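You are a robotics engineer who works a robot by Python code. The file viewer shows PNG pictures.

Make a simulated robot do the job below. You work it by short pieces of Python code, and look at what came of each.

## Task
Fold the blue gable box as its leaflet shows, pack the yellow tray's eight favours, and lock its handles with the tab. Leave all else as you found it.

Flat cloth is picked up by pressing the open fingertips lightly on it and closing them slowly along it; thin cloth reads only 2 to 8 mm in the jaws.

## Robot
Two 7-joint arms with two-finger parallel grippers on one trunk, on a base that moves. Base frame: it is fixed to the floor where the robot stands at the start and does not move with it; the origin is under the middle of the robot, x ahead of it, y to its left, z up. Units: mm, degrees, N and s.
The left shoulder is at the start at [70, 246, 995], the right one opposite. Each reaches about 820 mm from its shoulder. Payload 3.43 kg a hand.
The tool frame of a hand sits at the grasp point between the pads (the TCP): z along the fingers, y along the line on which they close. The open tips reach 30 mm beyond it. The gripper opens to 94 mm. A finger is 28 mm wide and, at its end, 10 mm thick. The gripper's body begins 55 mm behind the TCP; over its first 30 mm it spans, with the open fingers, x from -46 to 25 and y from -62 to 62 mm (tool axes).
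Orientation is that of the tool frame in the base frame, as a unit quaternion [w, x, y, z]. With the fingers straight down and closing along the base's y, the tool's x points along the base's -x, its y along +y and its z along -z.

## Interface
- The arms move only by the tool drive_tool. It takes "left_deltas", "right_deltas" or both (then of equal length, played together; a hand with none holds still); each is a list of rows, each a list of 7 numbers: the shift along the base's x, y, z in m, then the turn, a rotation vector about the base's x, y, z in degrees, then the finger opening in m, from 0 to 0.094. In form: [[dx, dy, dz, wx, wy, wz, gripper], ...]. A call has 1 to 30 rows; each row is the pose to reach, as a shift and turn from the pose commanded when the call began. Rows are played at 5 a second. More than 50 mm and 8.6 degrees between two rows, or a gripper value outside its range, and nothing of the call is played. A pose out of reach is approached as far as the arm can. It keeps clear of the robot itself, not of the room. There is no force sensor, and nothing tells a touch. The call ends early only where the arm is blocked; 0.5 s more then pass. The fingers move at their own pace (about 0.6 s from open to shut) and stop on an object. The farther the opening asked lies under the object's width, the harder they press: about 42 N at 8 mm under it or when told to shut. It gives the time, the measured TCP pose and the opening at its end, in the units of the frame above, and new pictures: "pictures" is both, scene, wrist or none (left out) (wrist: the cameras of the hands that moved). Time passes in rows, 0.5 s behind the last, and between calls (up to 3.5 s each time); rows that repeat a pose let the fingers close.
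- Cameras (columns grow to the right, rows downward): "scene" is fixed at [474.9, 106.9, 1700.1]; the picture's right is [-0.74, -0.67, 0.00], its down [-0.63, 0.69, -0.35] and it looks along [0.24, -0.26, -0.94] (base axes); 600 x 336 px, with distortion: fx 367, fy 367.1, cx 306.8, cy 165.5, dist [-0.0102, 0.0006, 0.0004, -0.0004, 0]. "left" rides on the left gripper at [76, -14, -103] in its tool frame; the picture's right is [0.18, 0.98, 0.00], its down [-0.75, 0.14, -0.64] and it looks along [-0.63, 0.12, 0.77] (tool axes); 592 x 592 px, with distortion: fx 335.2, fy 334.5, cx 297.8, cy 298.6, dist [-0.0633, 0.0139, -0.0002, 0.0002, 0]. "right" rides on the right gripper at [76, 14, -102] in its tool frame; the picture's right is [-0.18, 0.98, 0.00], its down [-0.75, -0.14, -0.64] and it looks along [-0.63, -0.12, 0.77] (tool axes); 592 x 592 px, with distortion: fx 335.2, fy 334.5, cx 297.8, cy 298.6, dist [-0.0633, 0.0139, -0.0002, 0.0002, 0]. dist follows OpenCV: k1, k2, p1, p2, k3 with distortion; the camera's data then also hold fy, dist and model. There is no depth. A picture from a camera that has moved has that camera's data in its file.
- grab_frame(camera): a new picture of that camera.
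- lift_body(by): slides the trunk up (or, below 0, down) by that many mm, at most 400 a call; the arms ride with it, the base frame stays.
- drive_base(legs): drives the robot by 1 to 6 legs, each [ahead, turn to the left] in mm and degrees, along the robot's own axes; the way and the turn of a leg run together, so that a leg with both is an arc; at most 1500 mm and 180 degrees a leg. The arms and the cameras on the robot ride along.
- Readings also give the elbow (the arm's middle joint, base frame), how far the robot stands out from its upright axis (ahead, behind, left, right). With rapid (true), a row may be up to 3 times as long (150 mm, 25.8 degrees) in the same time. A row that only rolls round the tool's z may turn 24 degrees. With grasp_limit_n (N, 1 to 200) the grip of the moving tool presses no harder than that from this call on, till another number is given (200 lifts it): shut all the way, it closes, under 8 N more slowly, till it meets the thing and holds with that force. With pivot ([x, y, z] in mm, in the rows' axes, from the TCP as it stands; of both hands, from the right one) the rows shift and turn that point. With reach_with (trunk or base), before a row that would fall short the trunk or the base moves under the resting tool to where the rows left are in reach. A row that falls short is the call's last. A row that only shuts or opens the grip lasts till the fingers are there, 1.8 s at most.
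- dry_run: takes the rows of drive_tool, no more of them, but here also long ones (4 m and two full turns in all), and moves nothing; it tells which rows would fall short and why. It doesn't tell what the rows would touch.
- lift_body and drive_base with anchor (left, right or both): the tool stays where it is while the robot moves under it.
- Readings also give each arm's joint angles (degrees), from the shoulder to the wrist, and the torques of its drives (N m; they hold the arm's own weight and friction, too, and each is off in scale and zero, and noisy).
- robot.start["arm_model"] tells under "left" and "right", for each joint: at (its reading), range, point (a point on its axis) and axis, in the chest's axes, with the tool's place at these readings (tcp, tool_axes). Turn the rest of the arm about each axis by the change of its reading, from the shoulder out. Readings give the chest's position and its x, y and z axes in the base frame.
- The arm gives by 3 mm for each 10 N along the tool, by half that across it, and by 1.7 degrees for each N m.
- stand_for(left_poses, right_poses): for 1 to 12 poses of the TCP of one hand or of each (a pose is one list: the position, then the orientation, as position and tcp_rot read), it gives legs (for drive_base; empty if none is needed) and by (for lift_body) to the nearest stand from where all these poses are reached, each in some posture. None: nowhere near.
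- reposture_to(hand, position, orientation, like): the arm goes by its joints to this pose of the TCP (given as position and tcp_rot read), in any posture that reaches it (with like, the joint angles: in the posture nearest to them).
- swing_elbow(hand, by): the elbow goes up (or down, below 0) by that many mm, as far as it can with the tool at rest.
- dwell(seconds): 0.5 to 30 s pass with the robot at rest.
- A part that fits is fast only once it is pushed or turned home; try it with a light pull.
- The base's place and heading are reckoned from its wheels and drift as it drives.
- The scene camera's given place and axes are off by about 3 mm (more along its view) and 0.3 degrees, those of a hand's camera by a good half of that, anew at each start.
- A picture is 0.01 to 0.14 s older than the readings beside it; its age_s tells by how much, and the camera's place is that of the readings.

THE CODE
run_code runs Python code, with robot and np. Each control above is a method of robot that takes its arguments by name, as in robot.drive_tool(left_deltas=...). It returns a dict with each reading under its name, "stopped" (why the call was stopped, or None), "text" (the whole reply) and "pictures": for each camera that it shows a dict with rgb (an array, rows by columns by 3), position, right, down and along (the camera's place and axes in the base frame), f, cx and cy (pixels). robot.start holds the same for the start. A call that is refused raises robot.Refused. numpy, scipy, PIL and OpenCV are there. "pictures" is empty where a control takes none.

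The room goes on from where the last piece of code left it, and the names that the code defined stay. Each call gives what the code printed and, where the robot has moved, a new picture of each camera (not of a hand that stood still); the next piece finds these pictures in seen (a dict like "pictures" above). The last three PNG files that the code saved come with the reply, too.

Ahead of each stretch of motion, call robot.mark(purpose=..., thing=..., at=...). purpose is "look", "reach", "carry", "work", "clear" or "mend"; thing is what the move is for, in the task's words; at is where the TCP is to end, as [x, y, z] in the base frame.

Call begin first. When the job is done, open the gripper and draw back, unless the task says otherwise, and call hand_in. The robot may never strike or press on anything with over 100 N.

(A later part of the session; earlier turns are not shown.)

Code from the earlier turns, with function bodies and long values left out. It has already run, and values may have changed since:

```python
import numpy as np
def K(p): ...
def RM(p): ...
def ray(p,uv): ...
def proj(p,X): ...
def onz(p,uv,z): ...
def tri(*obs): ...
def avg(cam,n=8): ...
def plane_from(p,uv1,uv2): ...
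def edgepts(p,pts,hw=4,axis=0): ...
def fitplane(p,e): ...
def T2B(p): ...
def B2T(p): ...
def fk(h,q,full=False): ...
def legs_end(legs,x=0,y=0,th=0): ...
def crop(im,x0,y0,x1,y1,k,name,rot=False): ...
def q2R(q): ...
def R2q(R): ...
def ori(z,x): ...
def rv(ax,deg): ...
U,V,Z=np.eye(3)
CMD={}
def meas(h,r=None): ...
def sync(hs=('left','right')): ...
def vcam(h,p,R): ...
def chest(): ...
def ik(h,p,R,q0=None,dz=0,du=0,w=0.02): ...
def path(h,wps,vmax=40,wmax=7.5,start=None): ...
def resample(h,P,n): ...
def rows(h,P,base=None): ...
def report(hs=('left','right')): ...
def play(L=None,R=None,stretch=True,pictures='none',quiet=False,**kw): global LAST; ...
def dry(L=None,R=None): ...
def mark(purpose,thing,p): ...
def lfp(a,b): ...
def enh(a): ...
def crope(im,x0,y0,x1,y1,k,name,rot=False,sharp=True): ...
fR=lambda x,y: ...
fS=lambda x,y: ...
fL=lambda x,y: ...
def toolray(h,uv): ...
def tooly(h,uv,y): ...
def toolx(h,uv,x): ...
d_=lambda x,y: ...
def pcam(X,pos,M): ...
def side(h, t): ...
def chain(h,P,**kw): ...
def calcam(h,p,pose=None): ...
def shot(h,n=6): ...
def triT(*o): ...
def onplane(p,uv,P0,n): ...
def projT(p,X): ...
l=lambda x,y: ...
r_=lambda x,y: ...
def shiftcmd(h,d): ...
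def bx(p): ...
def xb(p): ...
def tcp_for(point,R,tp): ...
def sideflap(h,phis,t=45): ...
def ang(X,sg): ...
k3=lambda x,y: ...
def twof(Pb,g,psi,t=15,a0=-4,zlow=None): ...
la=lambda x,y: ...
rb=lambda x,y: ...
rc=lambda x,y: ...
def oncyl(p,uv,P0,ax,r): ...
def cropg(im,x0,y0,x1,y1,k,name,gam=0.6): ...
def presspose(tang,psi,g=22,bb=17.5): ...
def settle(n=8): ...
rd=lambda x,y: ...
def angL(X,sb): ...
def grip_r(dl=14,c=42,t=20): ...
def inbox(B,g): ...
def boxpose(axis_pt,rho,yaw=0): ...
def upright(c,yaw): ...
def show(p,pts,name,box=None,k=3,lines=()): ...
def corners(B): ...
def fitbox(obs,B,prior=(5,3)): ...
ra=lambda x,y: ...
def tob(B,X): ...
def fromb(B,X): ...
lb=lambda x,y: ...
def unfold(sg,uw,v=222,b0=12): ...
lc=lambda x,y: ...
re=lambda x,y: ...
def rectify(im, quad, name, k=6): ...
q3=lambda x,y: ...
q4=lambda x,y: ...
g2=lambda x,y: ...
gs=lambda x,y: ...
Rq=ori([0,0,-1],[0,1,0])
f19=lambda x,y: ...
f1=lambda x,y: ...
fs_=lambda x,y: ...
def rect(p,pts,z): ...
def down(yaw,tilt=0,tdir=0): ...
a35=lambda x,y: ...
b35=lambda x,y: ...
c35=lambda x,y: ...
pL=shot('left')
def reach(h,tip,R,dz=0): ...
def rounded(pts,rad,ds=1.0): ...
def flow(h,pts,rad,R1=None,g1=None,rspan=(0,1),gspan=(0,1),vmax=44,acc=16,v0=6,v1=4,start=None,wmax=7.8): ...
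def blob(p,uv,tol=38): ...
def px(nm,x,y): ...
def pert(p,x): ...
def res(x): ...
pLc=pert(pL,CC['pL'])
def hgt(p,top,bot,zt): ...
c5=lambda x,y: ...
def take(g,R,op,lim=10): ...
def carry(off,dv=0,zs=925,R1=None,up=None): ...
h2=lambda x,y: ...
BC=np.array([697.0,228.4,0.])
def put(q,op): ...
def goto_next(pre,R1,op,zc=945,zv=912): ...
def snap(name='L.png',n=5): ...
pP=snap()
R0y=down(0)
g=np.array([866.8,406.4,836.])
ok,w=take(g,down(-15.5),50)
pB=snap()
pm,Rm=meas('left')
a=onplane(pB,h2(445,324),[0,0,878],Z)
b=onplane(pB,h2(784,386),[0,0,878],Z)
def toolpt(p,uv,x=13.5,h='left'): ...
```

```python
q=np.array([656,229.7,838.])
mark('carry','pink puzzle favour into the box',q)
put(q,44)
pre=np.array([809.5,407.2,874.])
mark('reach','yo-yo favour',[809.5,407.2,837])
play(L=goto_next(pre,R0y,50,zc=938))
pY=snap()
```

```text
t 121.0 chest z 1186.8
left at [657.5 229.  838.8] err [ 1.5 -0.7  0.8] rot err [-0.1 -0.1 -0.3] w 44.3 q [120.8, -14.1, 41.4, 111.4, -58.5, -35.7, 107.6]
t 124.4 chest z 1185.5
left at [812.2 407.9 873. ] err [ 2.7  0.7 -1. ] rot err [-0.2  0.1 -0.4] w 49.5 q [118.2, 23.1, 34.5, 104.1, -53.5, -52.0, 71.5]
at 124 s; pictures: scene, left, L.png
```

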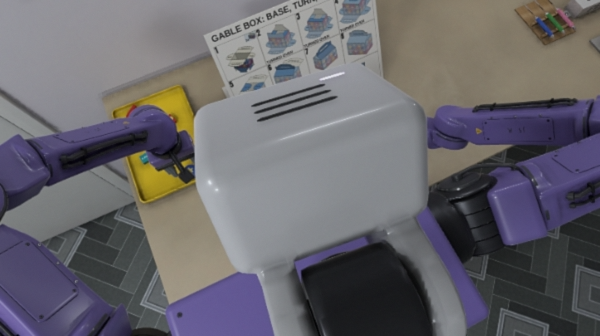

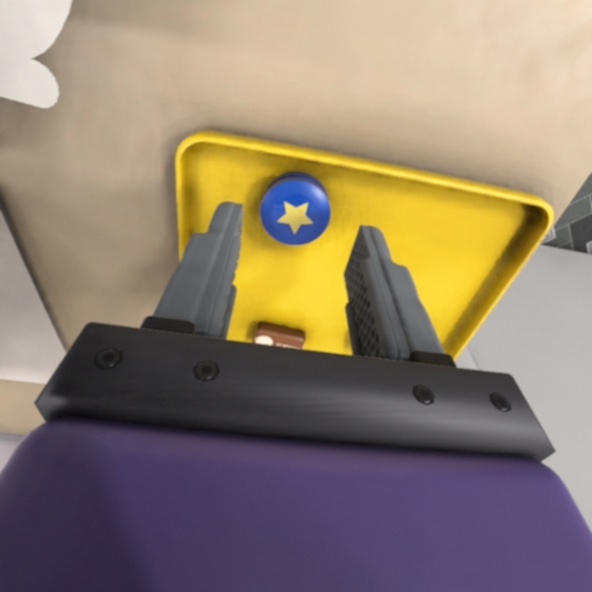

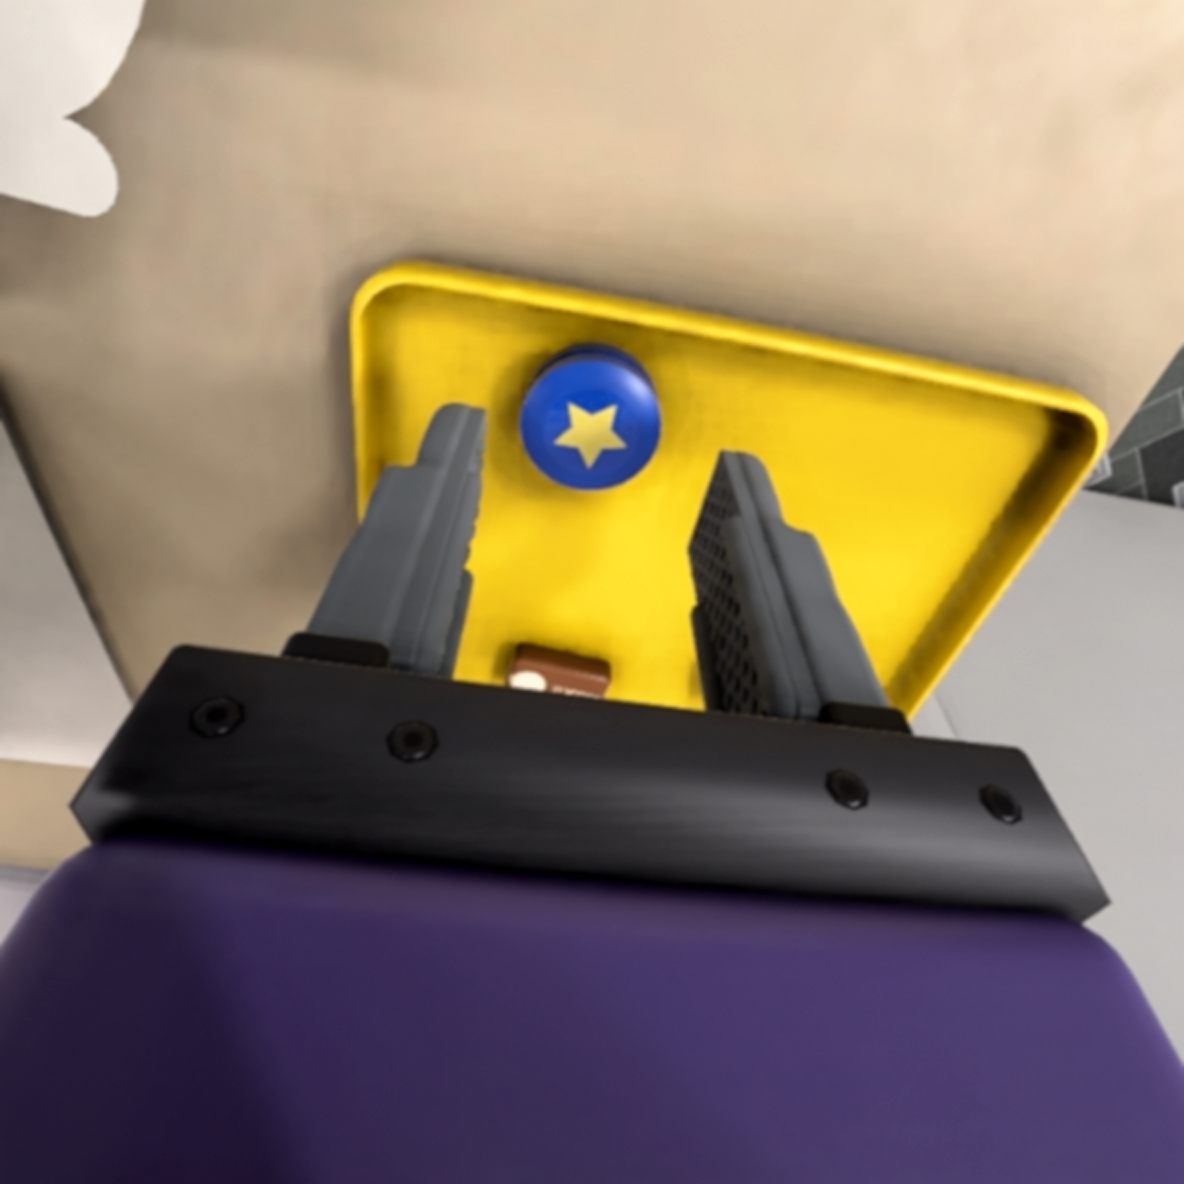

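```python
X=onplane(pY,h2(590,432),[0,0,820],Z);pm=meas('left')[0];print(X,pm)
g=CMD['left'][0]+np.r_[(X-pm)[:2]*0.7,0];g[2]=836.5
ok,w=take(g,R0y,48)
if ok and 32<w<41:
    mark('carry','yo-yo favour into the box',[656,229.4,847.5])
    play(L=carry(-41,dv=1,R1=R0y))
pB=snap()
```

```text
[811.1 406.5 820. ] [812.2 407.9 873. ]
t 126.8 chest z 1186.5
left at [810.5 406.3 836.1] err [ 1.8  0.1 -0.4] rot err [-0.2  0.1 -0.4] w 34.9 q [112.9, 20.6, 33.2, 100.9, -57.1, -47.7, 71.7]
t 129.6 chest z 1186.8
left at [657.4 230.  925.3] err [1.4 0.6 0.3] rot err [-0.3 -0.1 -0.3] w 34.9 q [131.0, -4.6, 50.1, 117.5, -46.4, -46.1, 103.3]
at 130 s; pictures: scene, left, L.png
```

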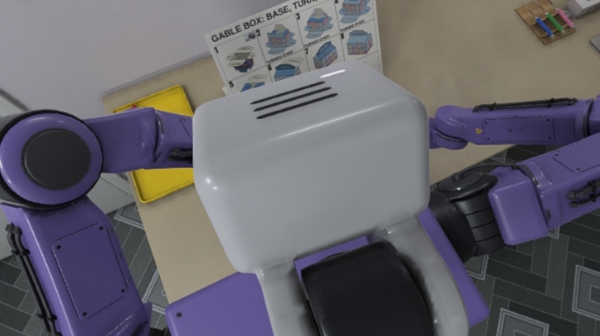

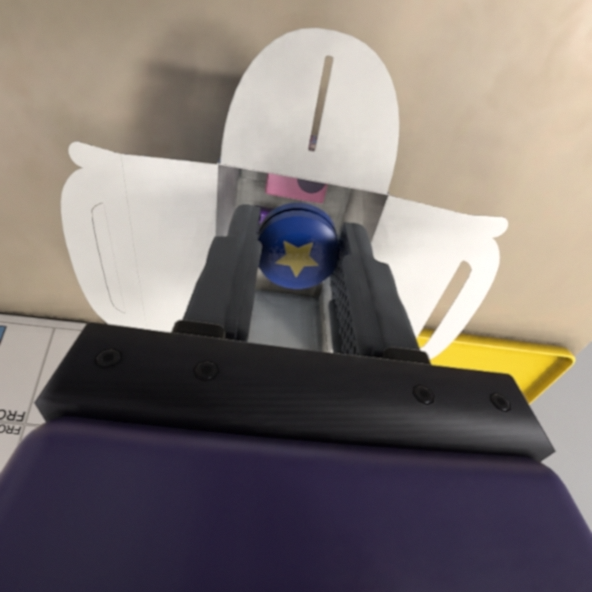

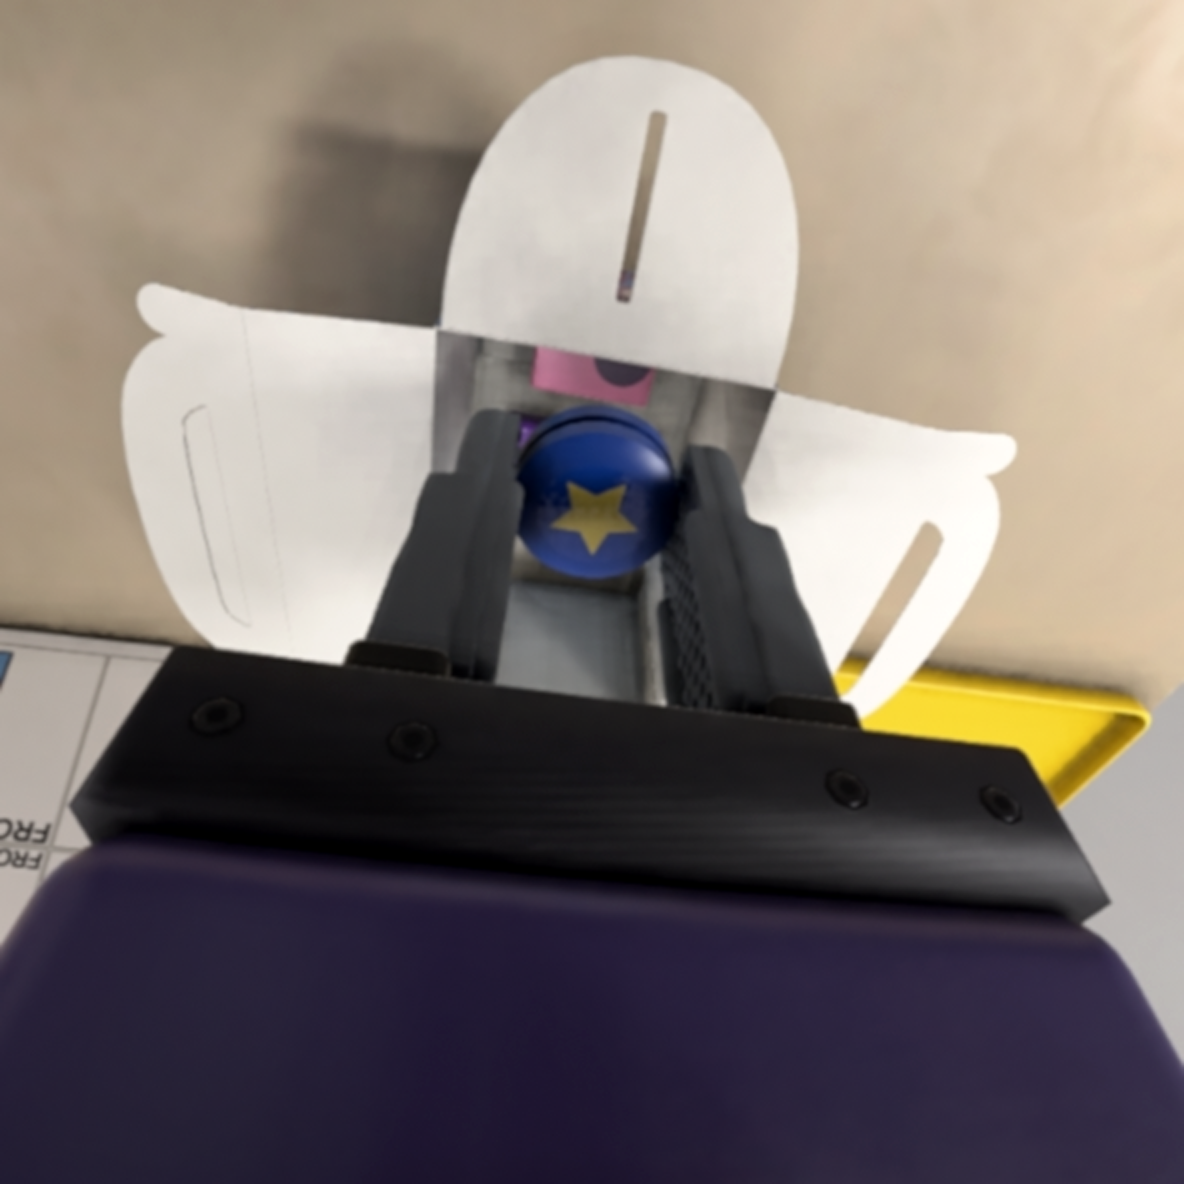

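```python
q=np.array([656,228.6,847.5])
mark('carry','yo-yo favour into the box',q)
put(q,41)
pre=np.array([969.3,417.8,874.]);Rr=down(-72.6)
P=goto_next(pre,Rr,42,zc=940);dry(L=P+[(pre-[0,0,36],Rr,42)])
mark('reach','raisins favour',pre-[0,0,35])
play(L=P)
pY=snap()
```

```text
t 131.5 chest z 1187.0
left at [657.7 227.9 847.1] err [ 1.7 -0.7 -0.4] rot err [-0.2 -0.2 -0.3] w 40.7 q [122.6, -13.9, 42.2, 112.0, -56.0, -35.9, 105.9]
left 18 every row is in reach
t 135.5 chest z 1187.5
left at [971.1 416.8 873.6] err [ 1.8 -1.  -0.4] rot err [-0.2 -0.2  0.2] w 41.8 q [92.9, 16.9, 58.2, 54.7, -46.1, -78.9, -17.5]
at 135 s; pictures: scene, left, L.png
```

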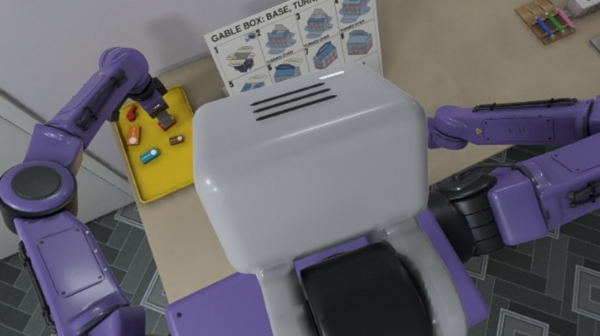

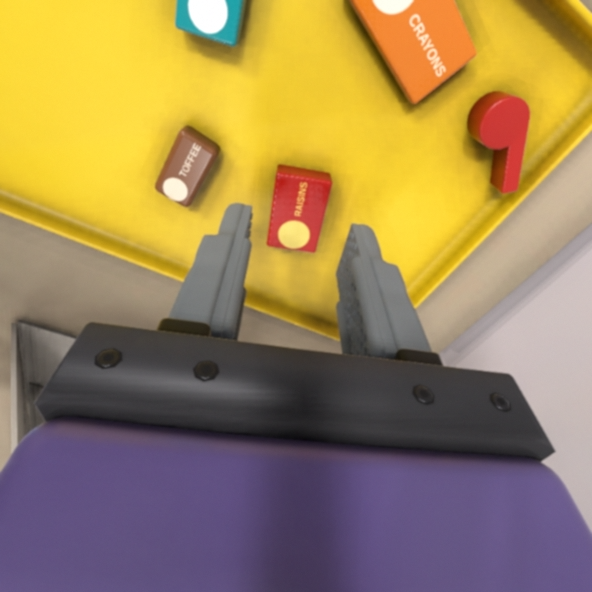

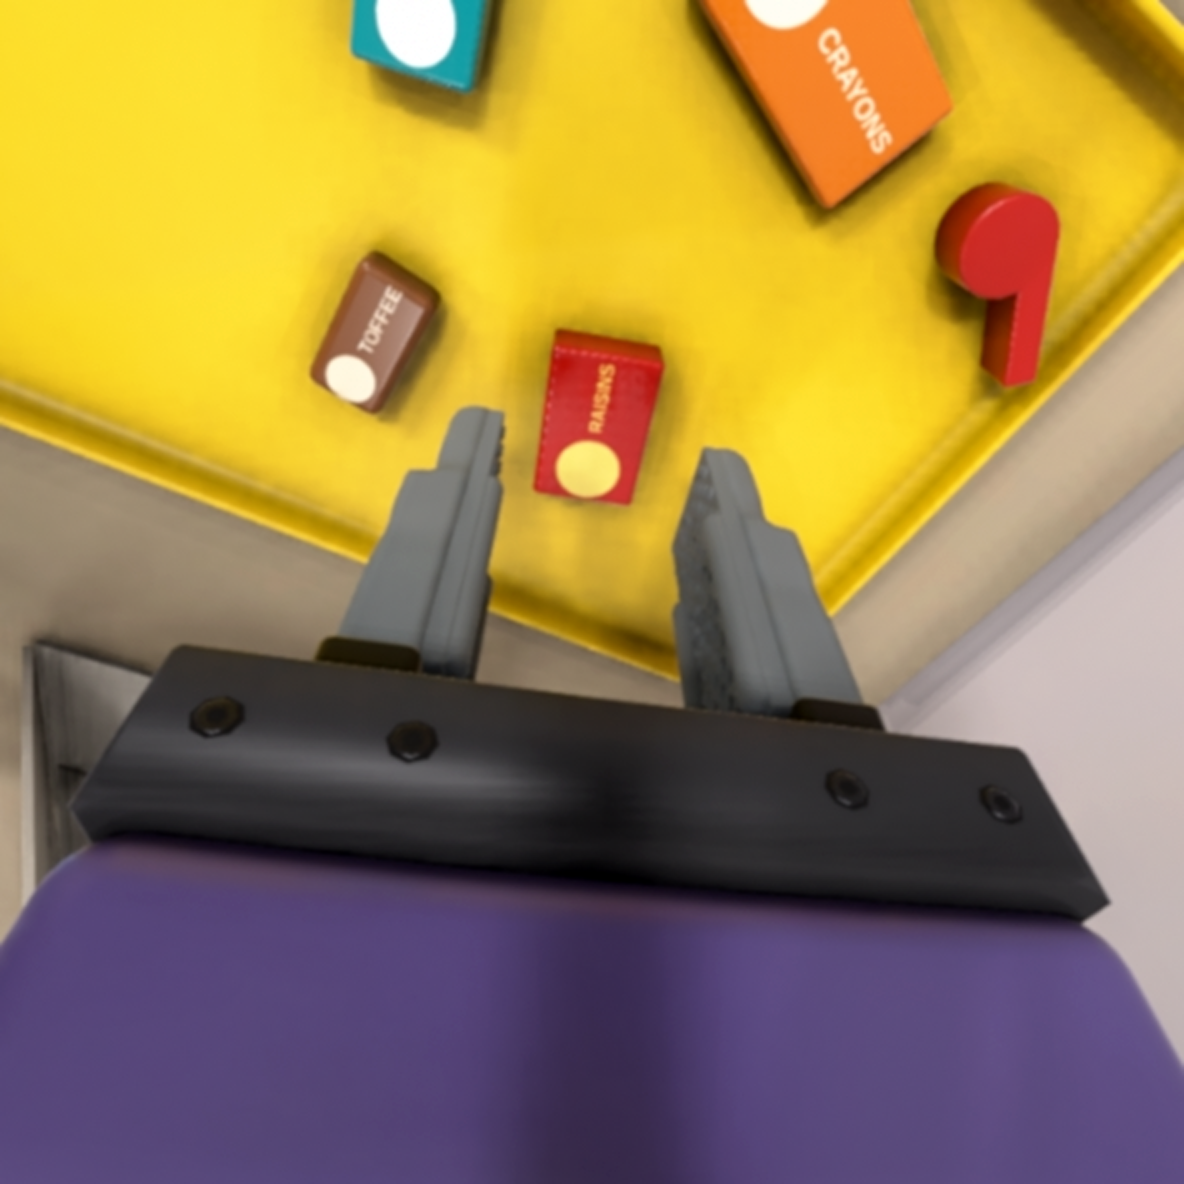

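```python
pRa=pY;pm=meas('left')[0]
c=rect(pY,[h2(554,346),h2(664,363),h2(631,505),h2(533,490)],817);print(c,pm)
g=CMD['left'][0]+np.r_[(c[0]-pm)[:2]*0.7,0];g[2]=839.8
ok,w=take(g,down(c[3]-180),39)
if ok and 22<w<30:
    mark('carry','raisins favour into the box',BC+[28.5,0,845])
    play(L=carry(28.5,R1=Rq))
pB=snap()
```

```text
(array([971.6, 416.5, 817. ]), np.float64(40.1), np.float64(26.7), np.float64(108.2)) [971.1 416.8 873.6]
t 137.8 chest z 1187.5
left at [971.9 417.  839.4] err [ 2.2 -0.6 -0.4] rot err [ 0.   0.  -0.2] w 27.4 q [88.8, 14.4, 57.1, 50.1, -46.7, -75.9, -19.8]
t 140.7 chest z 1186.8
left at [726.7 230.5 925.1] err [1.2 2.1 0.1] rot err [-0.1 -0.2 -0.2] w 27.4 q [110.7, 8.7, 60.2, 105.5, -55.6, -70.7, 16.9]
at 141 s; pictures: scene, left, L.png
```

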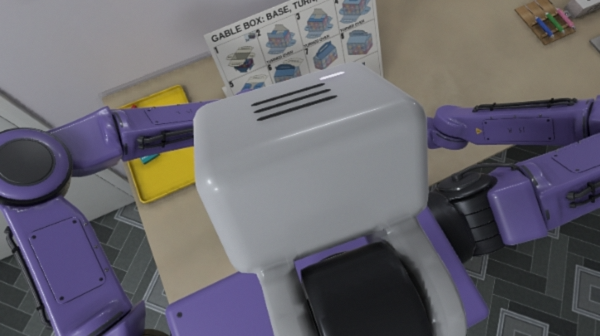

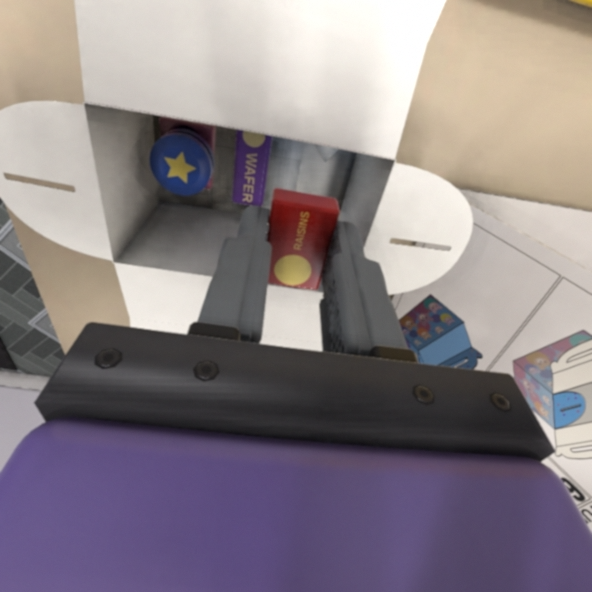

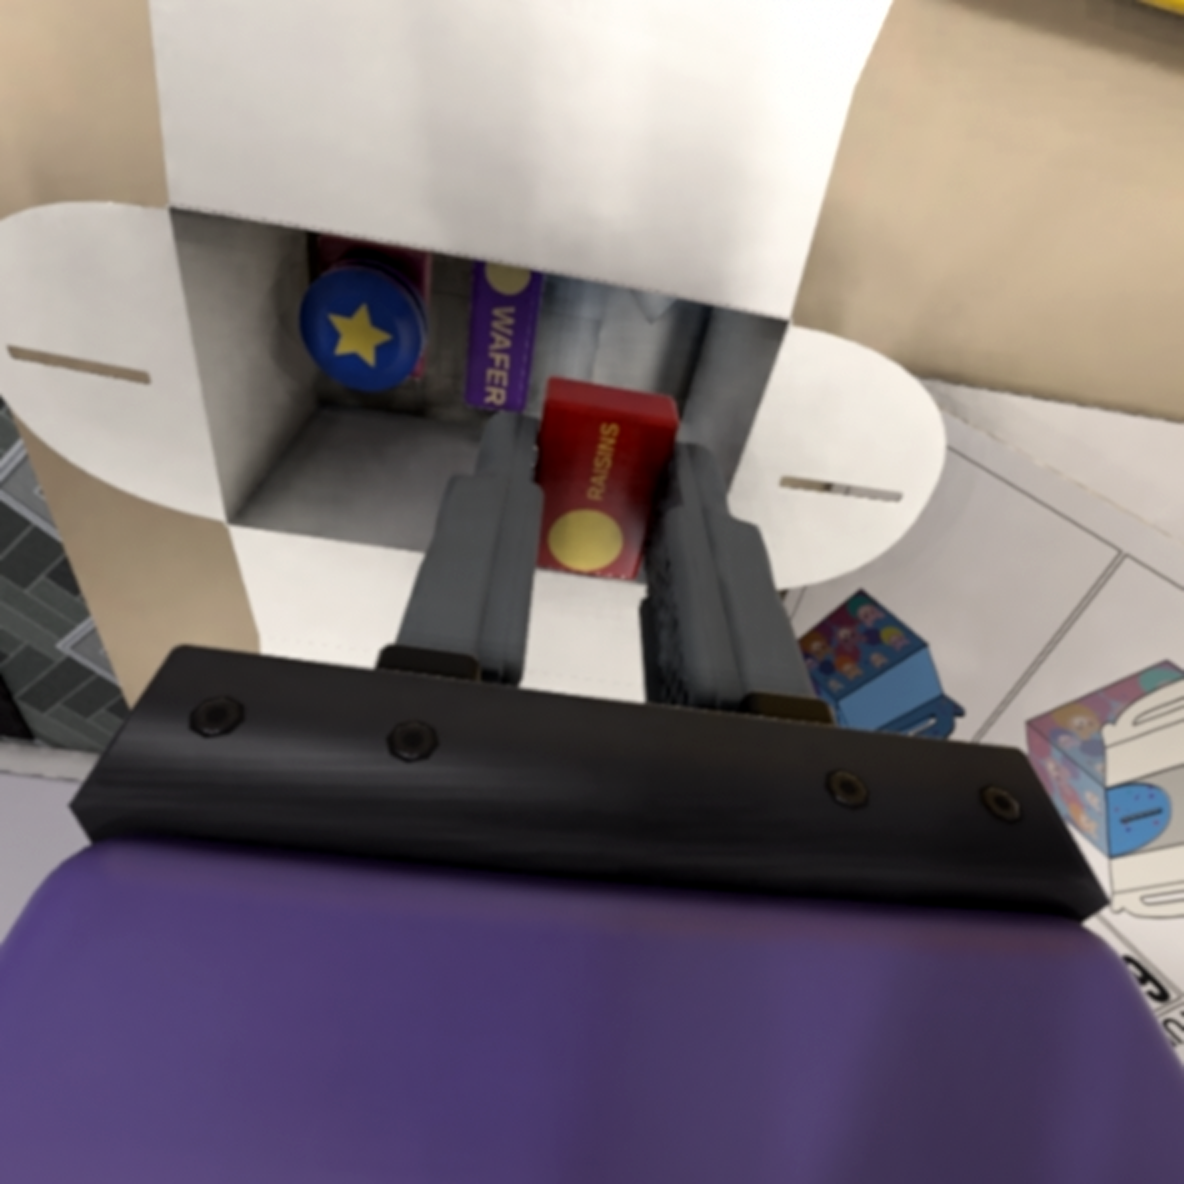

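```python
pm=meas('left')[0];print('hand',pm)
for nm,u,z in [('rim',(170,207),878),('rim',(790,321),878),('rim',(229,524),878),('wafer r',(545,276),811),('wafer r',(524,411),811),('wafer l',(472,262),811),('wafer l',(466,407),811),('yoyo r',(424,330),824),('star',(360,336),829.5)]:
    print(nm,onplane(pB,h2(*u),[0,0,z],Z).round(1))
```

```text
hand [726.7 230.5 925.1]
rim [634.9 268.6 878. ]
rim [763.2 267.9 878. ]
rim [634.8 192.  878. ]
wafer r [708.7 250.  811. ]
wafer r [707.5 205.5 811. ]
wafer l [686.8 250.3 811. ]
wafer l [687.9 203.7 811. ]
yoyo r [675.6 232.3 824. ]
star [658.2 229.5 829.5]
at 141 s; pictures: none, as the robot has not moved
```

```python
q=np.array([726.3,228.2,844.6])
mark('carry','raisins favour into the box',q)
put(q,33)
pre=np.array([971.3,509.3,872.]);Rr=down(158.7-180)
P=goto_next(pre,Rr,44,zc=940);dry(L=P+[(pre-[0,0,36],Rr,42)])
mark('reach','crayons favour',pre-[0,0,36])
play(L=P)
pY=snap()
```

```text
t 142.6 chest z 1188.0
left at [728.4 228.4 844.3] err [ 2.1  0.2 -0.3] rot err [-0.1  0.1 -0.2] w 33.1 q [100.5, 4.9, 54.8, 99.8, -66.5, -64.1, 17.0]
left 18 every row is in reach
t 146.5 chest z 1186.5
left at [972.7 510.5 870.9] err [ 1.4  1.2 -1.1] rot err [-0.1  0.1 -0.3] w 43.3 q [97.6, 23.8, 46.9, 56.3, -38.5, -73.5, 21.0]
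at 147 s; pictures: scene, left, L.png
```

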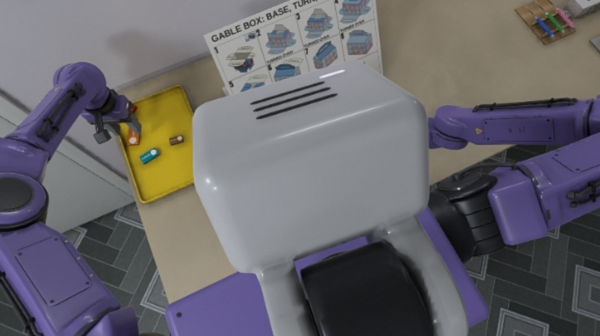

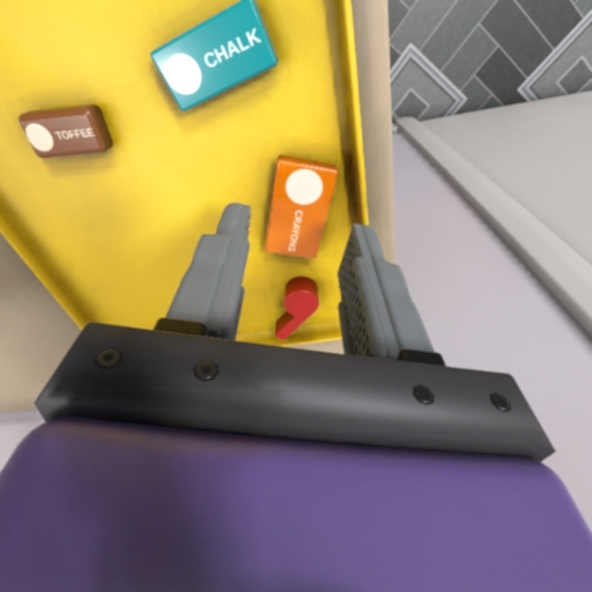

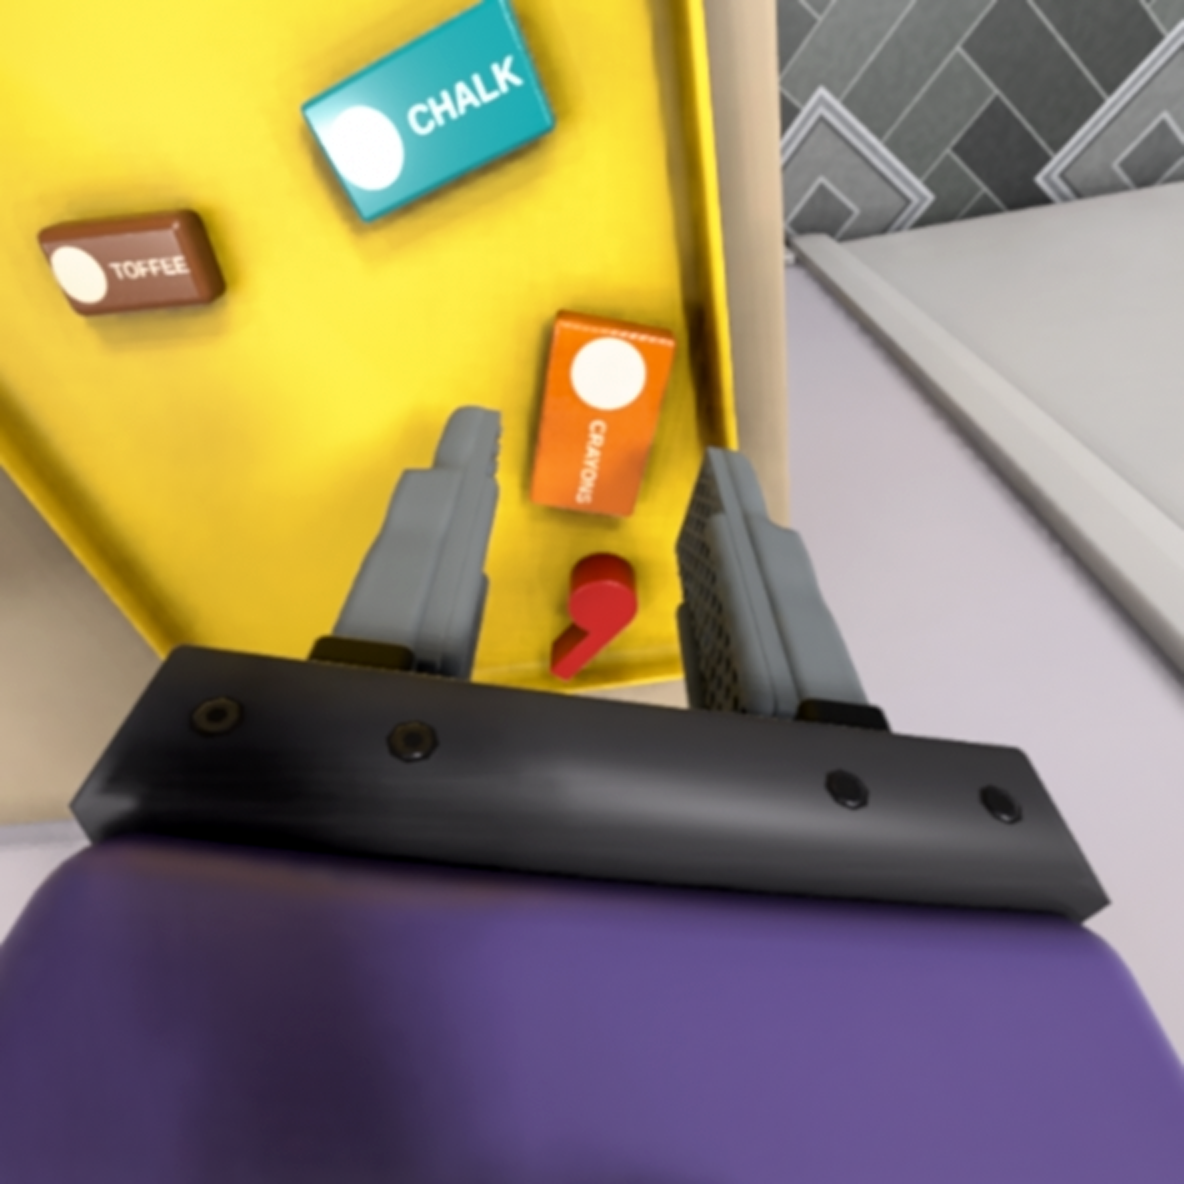

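```python
pCr=pY;pm=meas('left')[0]
c=rect(pY,[h2(555,324),h2(676,344),h2(633,516),h2(531,504)],812.6);print(c,pm)
crope(pY['rgb'],250,120,410,270,6,'a.png')
for nm,u,z in [('rim in',(708,300),816),('rim in',(724,440),816),('rim out',(724,300),816),('foot',(684,300),804),('foot',(700,430),804)]: print(nm,onplane(pY,h2(*u),[0,0,z],Z).round(1))
Rr=down(c[3]-180);gc=c[0]+Rr.apply([-5,-1,0]);gc[2]=836
pts=[gc+Rr.apply([x,y,30]) for x in (-13.5,13.5) for y in (-29,-19,19,29)];print(np.array(pts).round(1))
show(pY,pts,'b.png',(230,120,410,290),6)
```

```text
(array([973.4, 511.2, 812.6]), np.float64(49.5), np.float64(28.8), np.float64(159.0)) [972.7 510.5 870.9]
rim in [945.6 541.7 816. ]
rim in [980.8 542.5 816. ]
rim out [946.3 545.2 816. ]
foot [948.2 537.3 804. ]
foot [983.  537.6 804. ]
[[ 979.9  476.6  806. ]
 [ 983.5  485.9  806. ]
 [ 997.1  521.4  806. ]
 [1000.7  530.8  806. ]
 [ 954.7  486.3  806. ]
 [ 958.3  495.6  806. ]
 [ 971.9  531.1  806. ]
 [ 975.5  540.4  806. ]]
at 147 s; pictures: a.png, b.png
```

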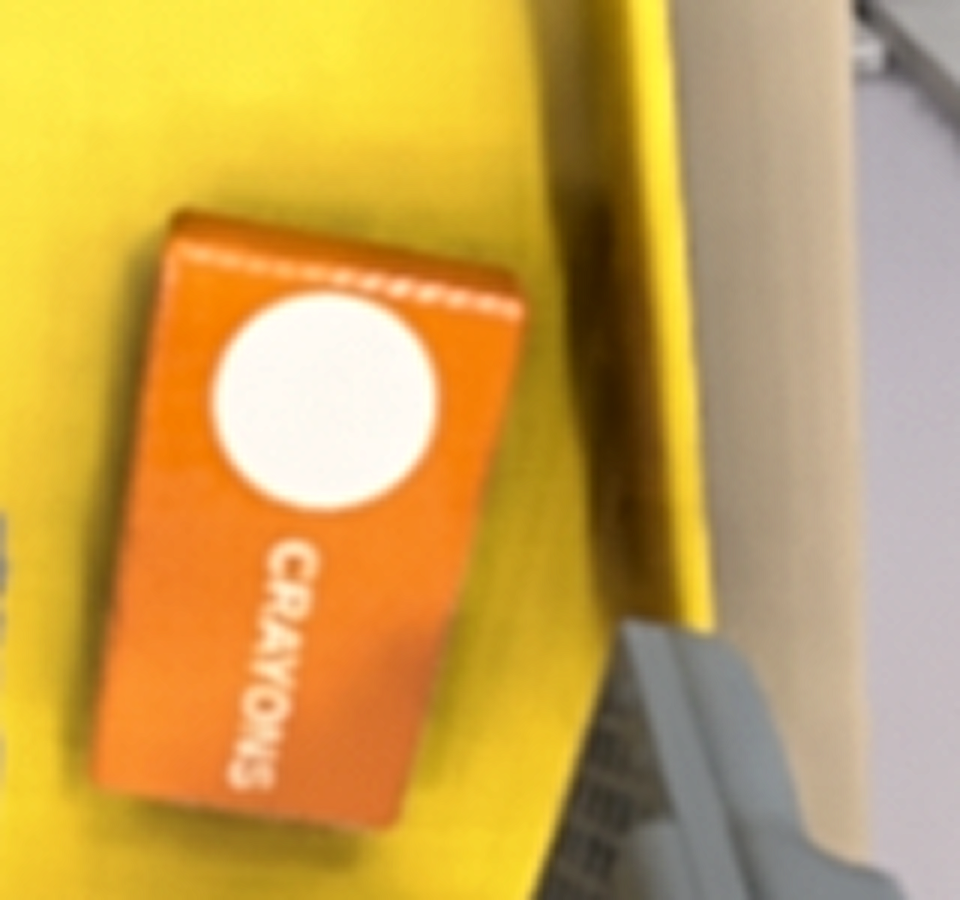

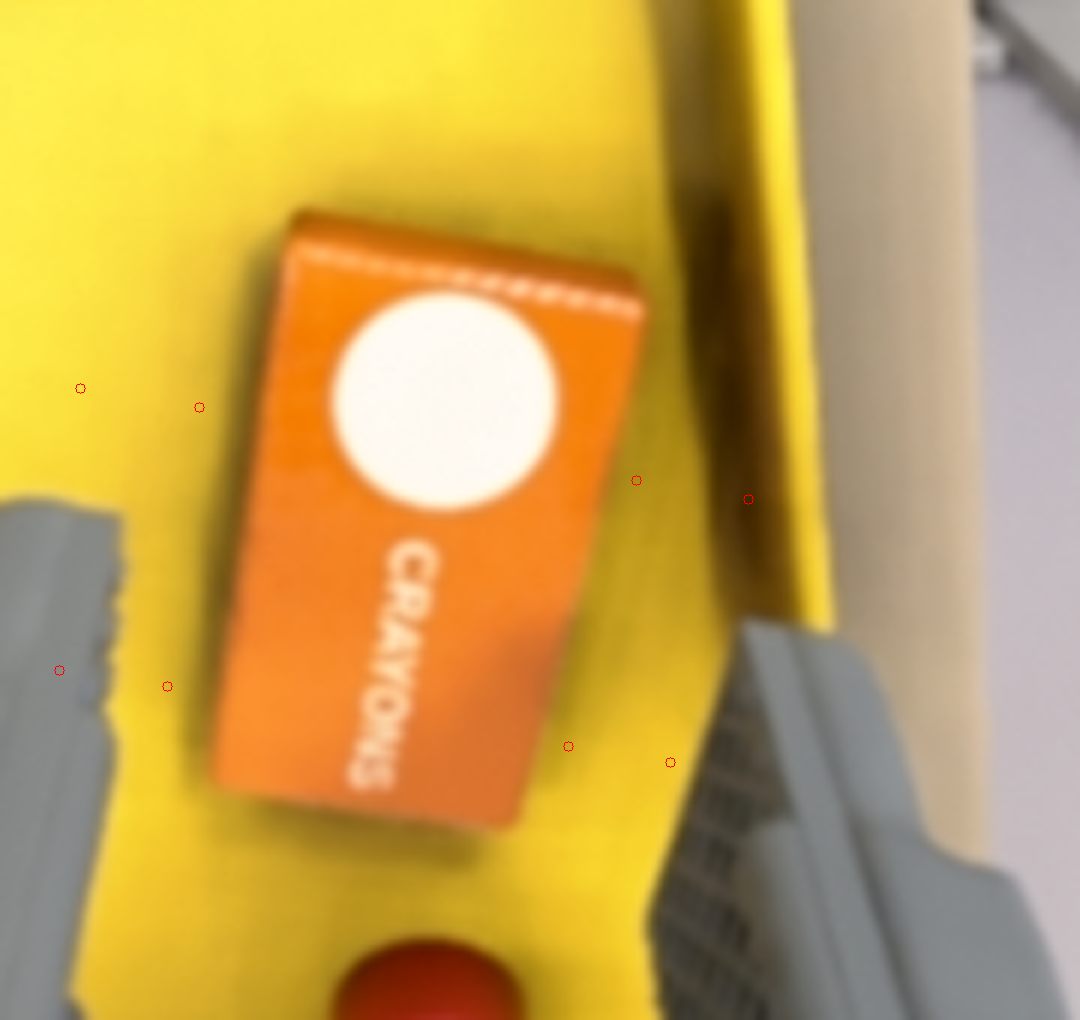

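```python
gc=c[0]+Rr.apply([-8,-0.8,0]);g=CMD['left'][0]+np.r_[(gc-pm)[:2],0];g[2]=836.6;print(g)
ok,w=take(g,Rr,36.5)
if ok and 24<w<33:
    mark('carry','crayons favour into the box',BC+[28.5,-8,850])
    play(L=carry(28.5,dv=-8,R1=Rq))
pB=snap()
```

```text
[979.2 506.4 836.6]
t 148.4 chest z 1186.6
left at [980.2 505.7 834.4] err [ 1.  -0.8 -2.2] rot err [-0.1 -0.  -0.1] w 29.3 q [90.7, 20.5, 49.5, 47.9, -39.6, -72.9, 18.7]
t 151.9 chest z 1187.6
left at [727.4 220.6 925.6] err [1.9 0.2 0.6] rot err [0.  0.  0.1] w 29.2 q [110.5, 6.9, 60.2, 104.0, -54.9, -70.4, 16.9]
at 152 s; pictures: scene, left, L.png
```

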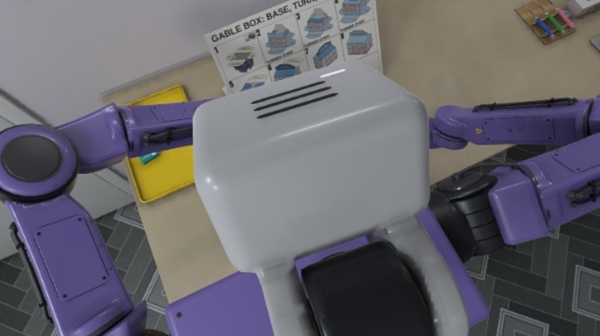

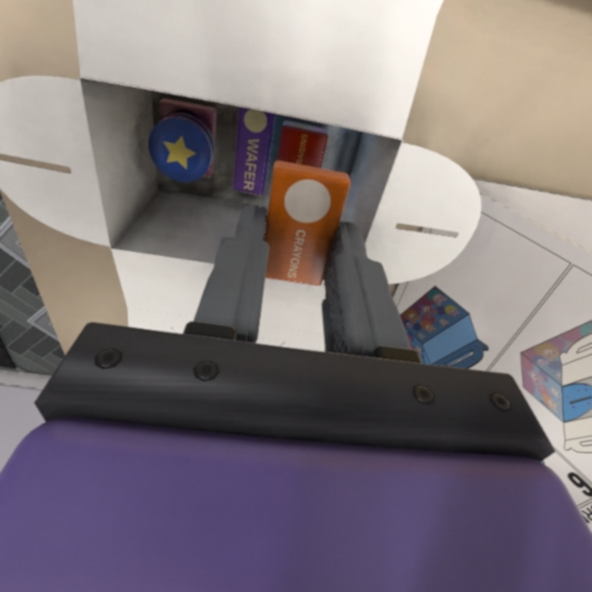

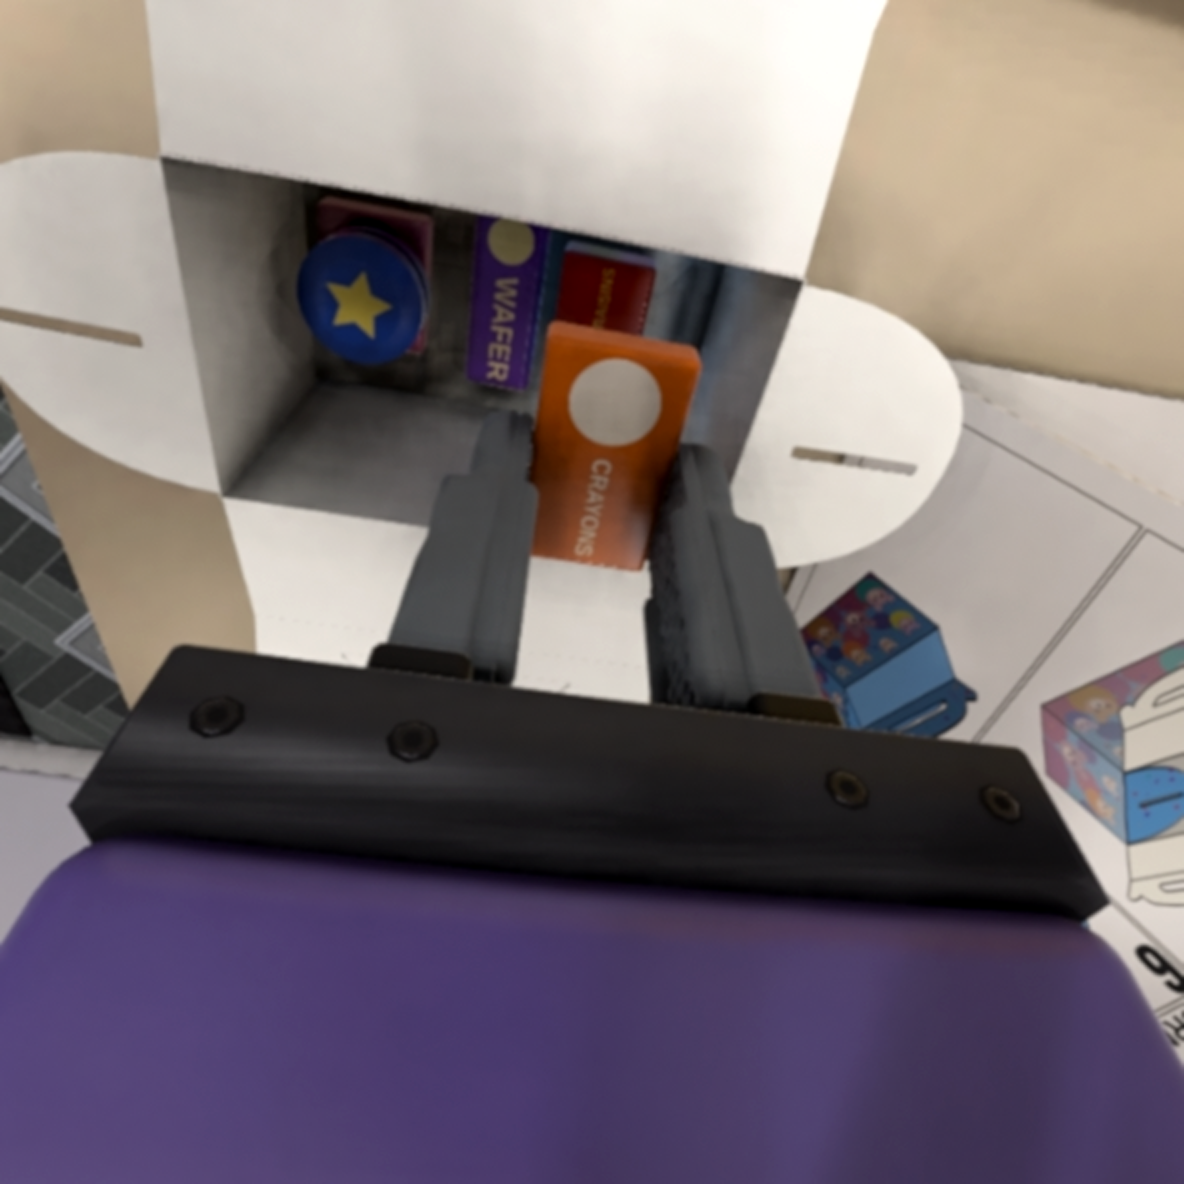

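```python
print(onplane(pB,h2(162,157),[0,0,878],Z),onplane(pB,h2(803,281),[0,0,878],Z),meas('left')[0])
ct=rect(pRa,[h2(372,250),h2(441,297),h2(377,415),h2(309,374)],812);print(ct)
q=np.array([726.0,220.4,849.6])
mark('carry','crayons favour into the box',q)
put(q,34.5)
pre=np.array([ct[0][0]-1.8,ct[0][1]+.4,874.]);Rr=down(ct[3]-90)
P=goto_next(pre,Rr,48,zc=940)
mark('reach','toffee favour',pre-[0,0,37])
play(L=P)
pY=snap()
```

```text
[634.9 266.8 878. ] [763.4 266.6 878. ] [727.4 220.6 925.6]
(array([914.1, 411.4, 812. ]), np.float64(35.8), np.float64(18.1), np.float64(81.6))
t 153.7 chest z 1186.5
left at [728.3 220.2 849.8] err [ 2.3 -0.2  0.2] rot err [-0.   0.2  0.1] w 34.2 q [101.6, 3.5, 55.2, 99.2, -64.6, -64.2, 17.0]
t 157.6 chest z 1188.6
left at [913.4 411.9 872.6] err [ 1.2  0.1 -1.4] rot err [-0.2 -0.  -0.2] w 48.3 q [106.2, 18.9, 41.8, 76.3, -42.2, -64.3, 49.7]
at 158 s; pictures: scene, left, L.png
```

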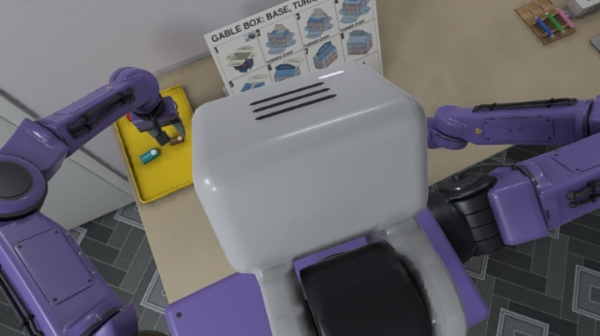

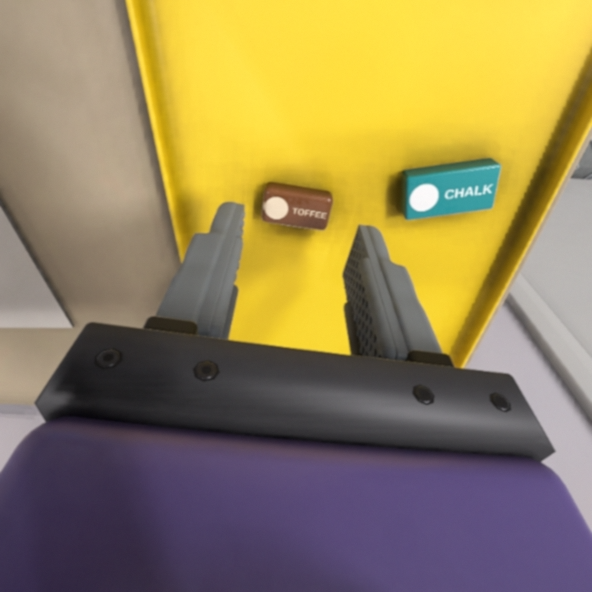

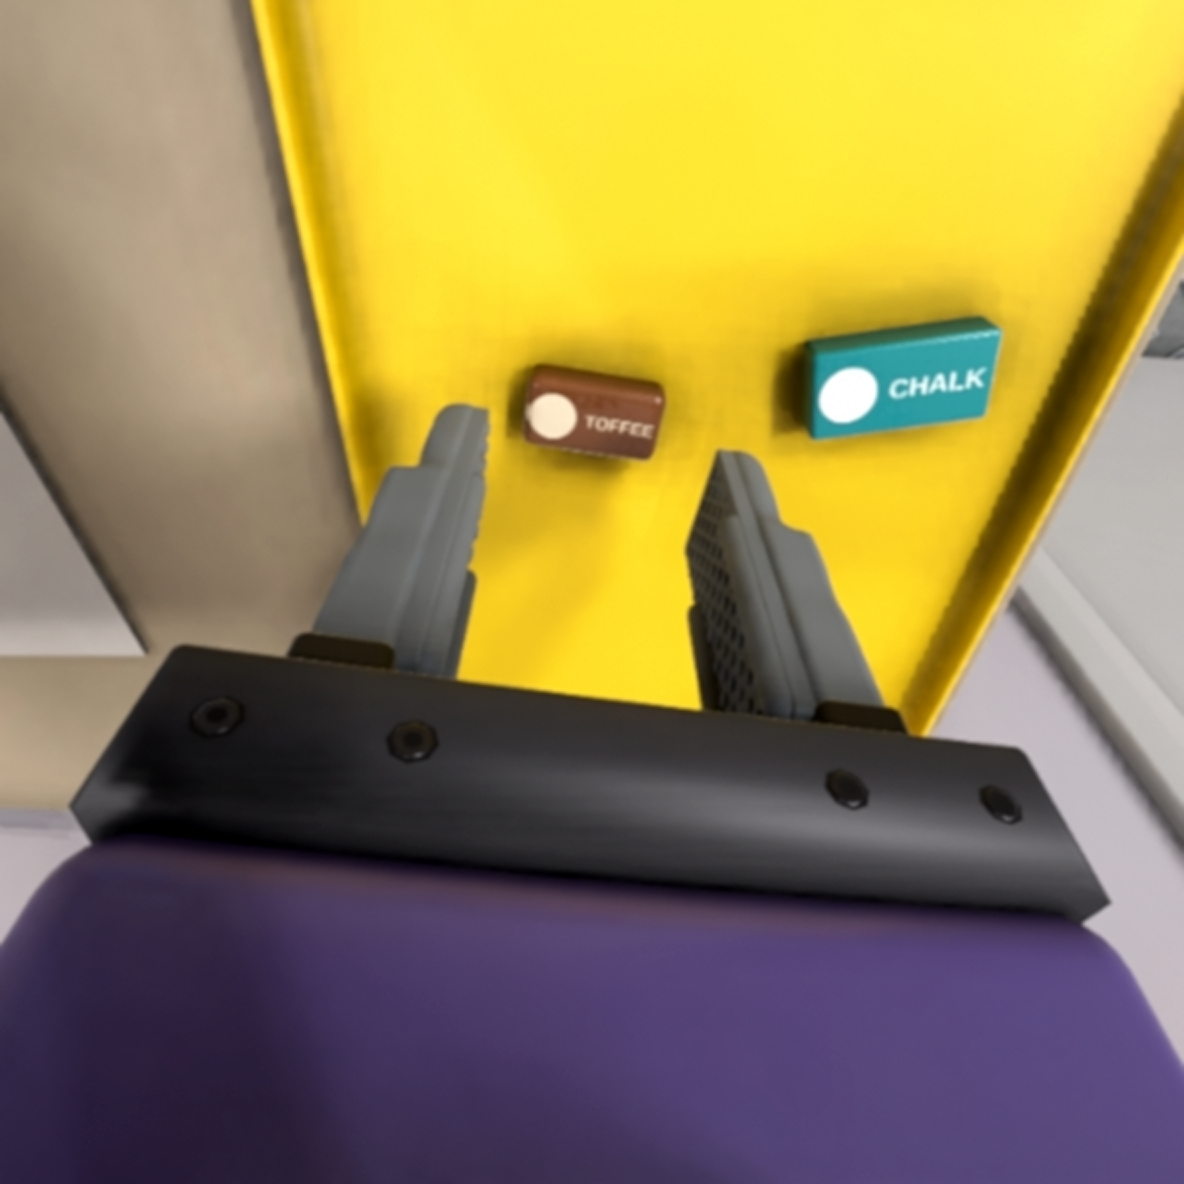

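```python
pTo=pY;pm=meas('left')[0]
c=rect(pY,[h2(529,377),h2(668,394),h2(652,462),h2(521,444)],814);print(c,pm)
cc=rect(pY,[h2(810,351),h2(1001,331),h2(984,417),h2(813,439)],814.6);print('chalk',cc)
g=CMD['left'][0]+np.r_[(c[0]-pm)[:2]*.7,0];g[2]=837.5;print(g)
ok,w=take(g,down(c[3]-90),46)
if ok and 31<w<40:
    mark('carry','toffee favour into the box',BC+[-3,0,848])
    play(L=carry(-3,dv=.5,R1=R0y))
pB=snap()
```

```text
(array([911.7, 411.4, 814. ]), np.float64(34.7), np.float64(18.8), np.float64(83.9)) [913.4 411.9 872.6]
chalk (array([899.2, 487.6, 814.6]), np.float64(44.5), np.float64(23.0), np.float64(99.9))
[911.1 411.4 837.5]
t 160.1 chest z 1188.6
left at [913.1 411.6 837.8] err [2.  0.2 0.3] rot err [-0.1 -0.1  0.1] w 35.5 q [101.5, 17.6, 41.5, 73.4, -44.8, -61.0, 51.3]
t 163.1 chest z 1188.3
left at [697.2 228.9 924.6] err [ 3.2 -0.  -0.4] rot err [-0.2 -0.4 -0.2] w 35.5 q [128.3, -3.3, 48.4, 111.1, -43.4, -49.6, 97.2]
at 163 s; pictures: scene, left, L.png
```

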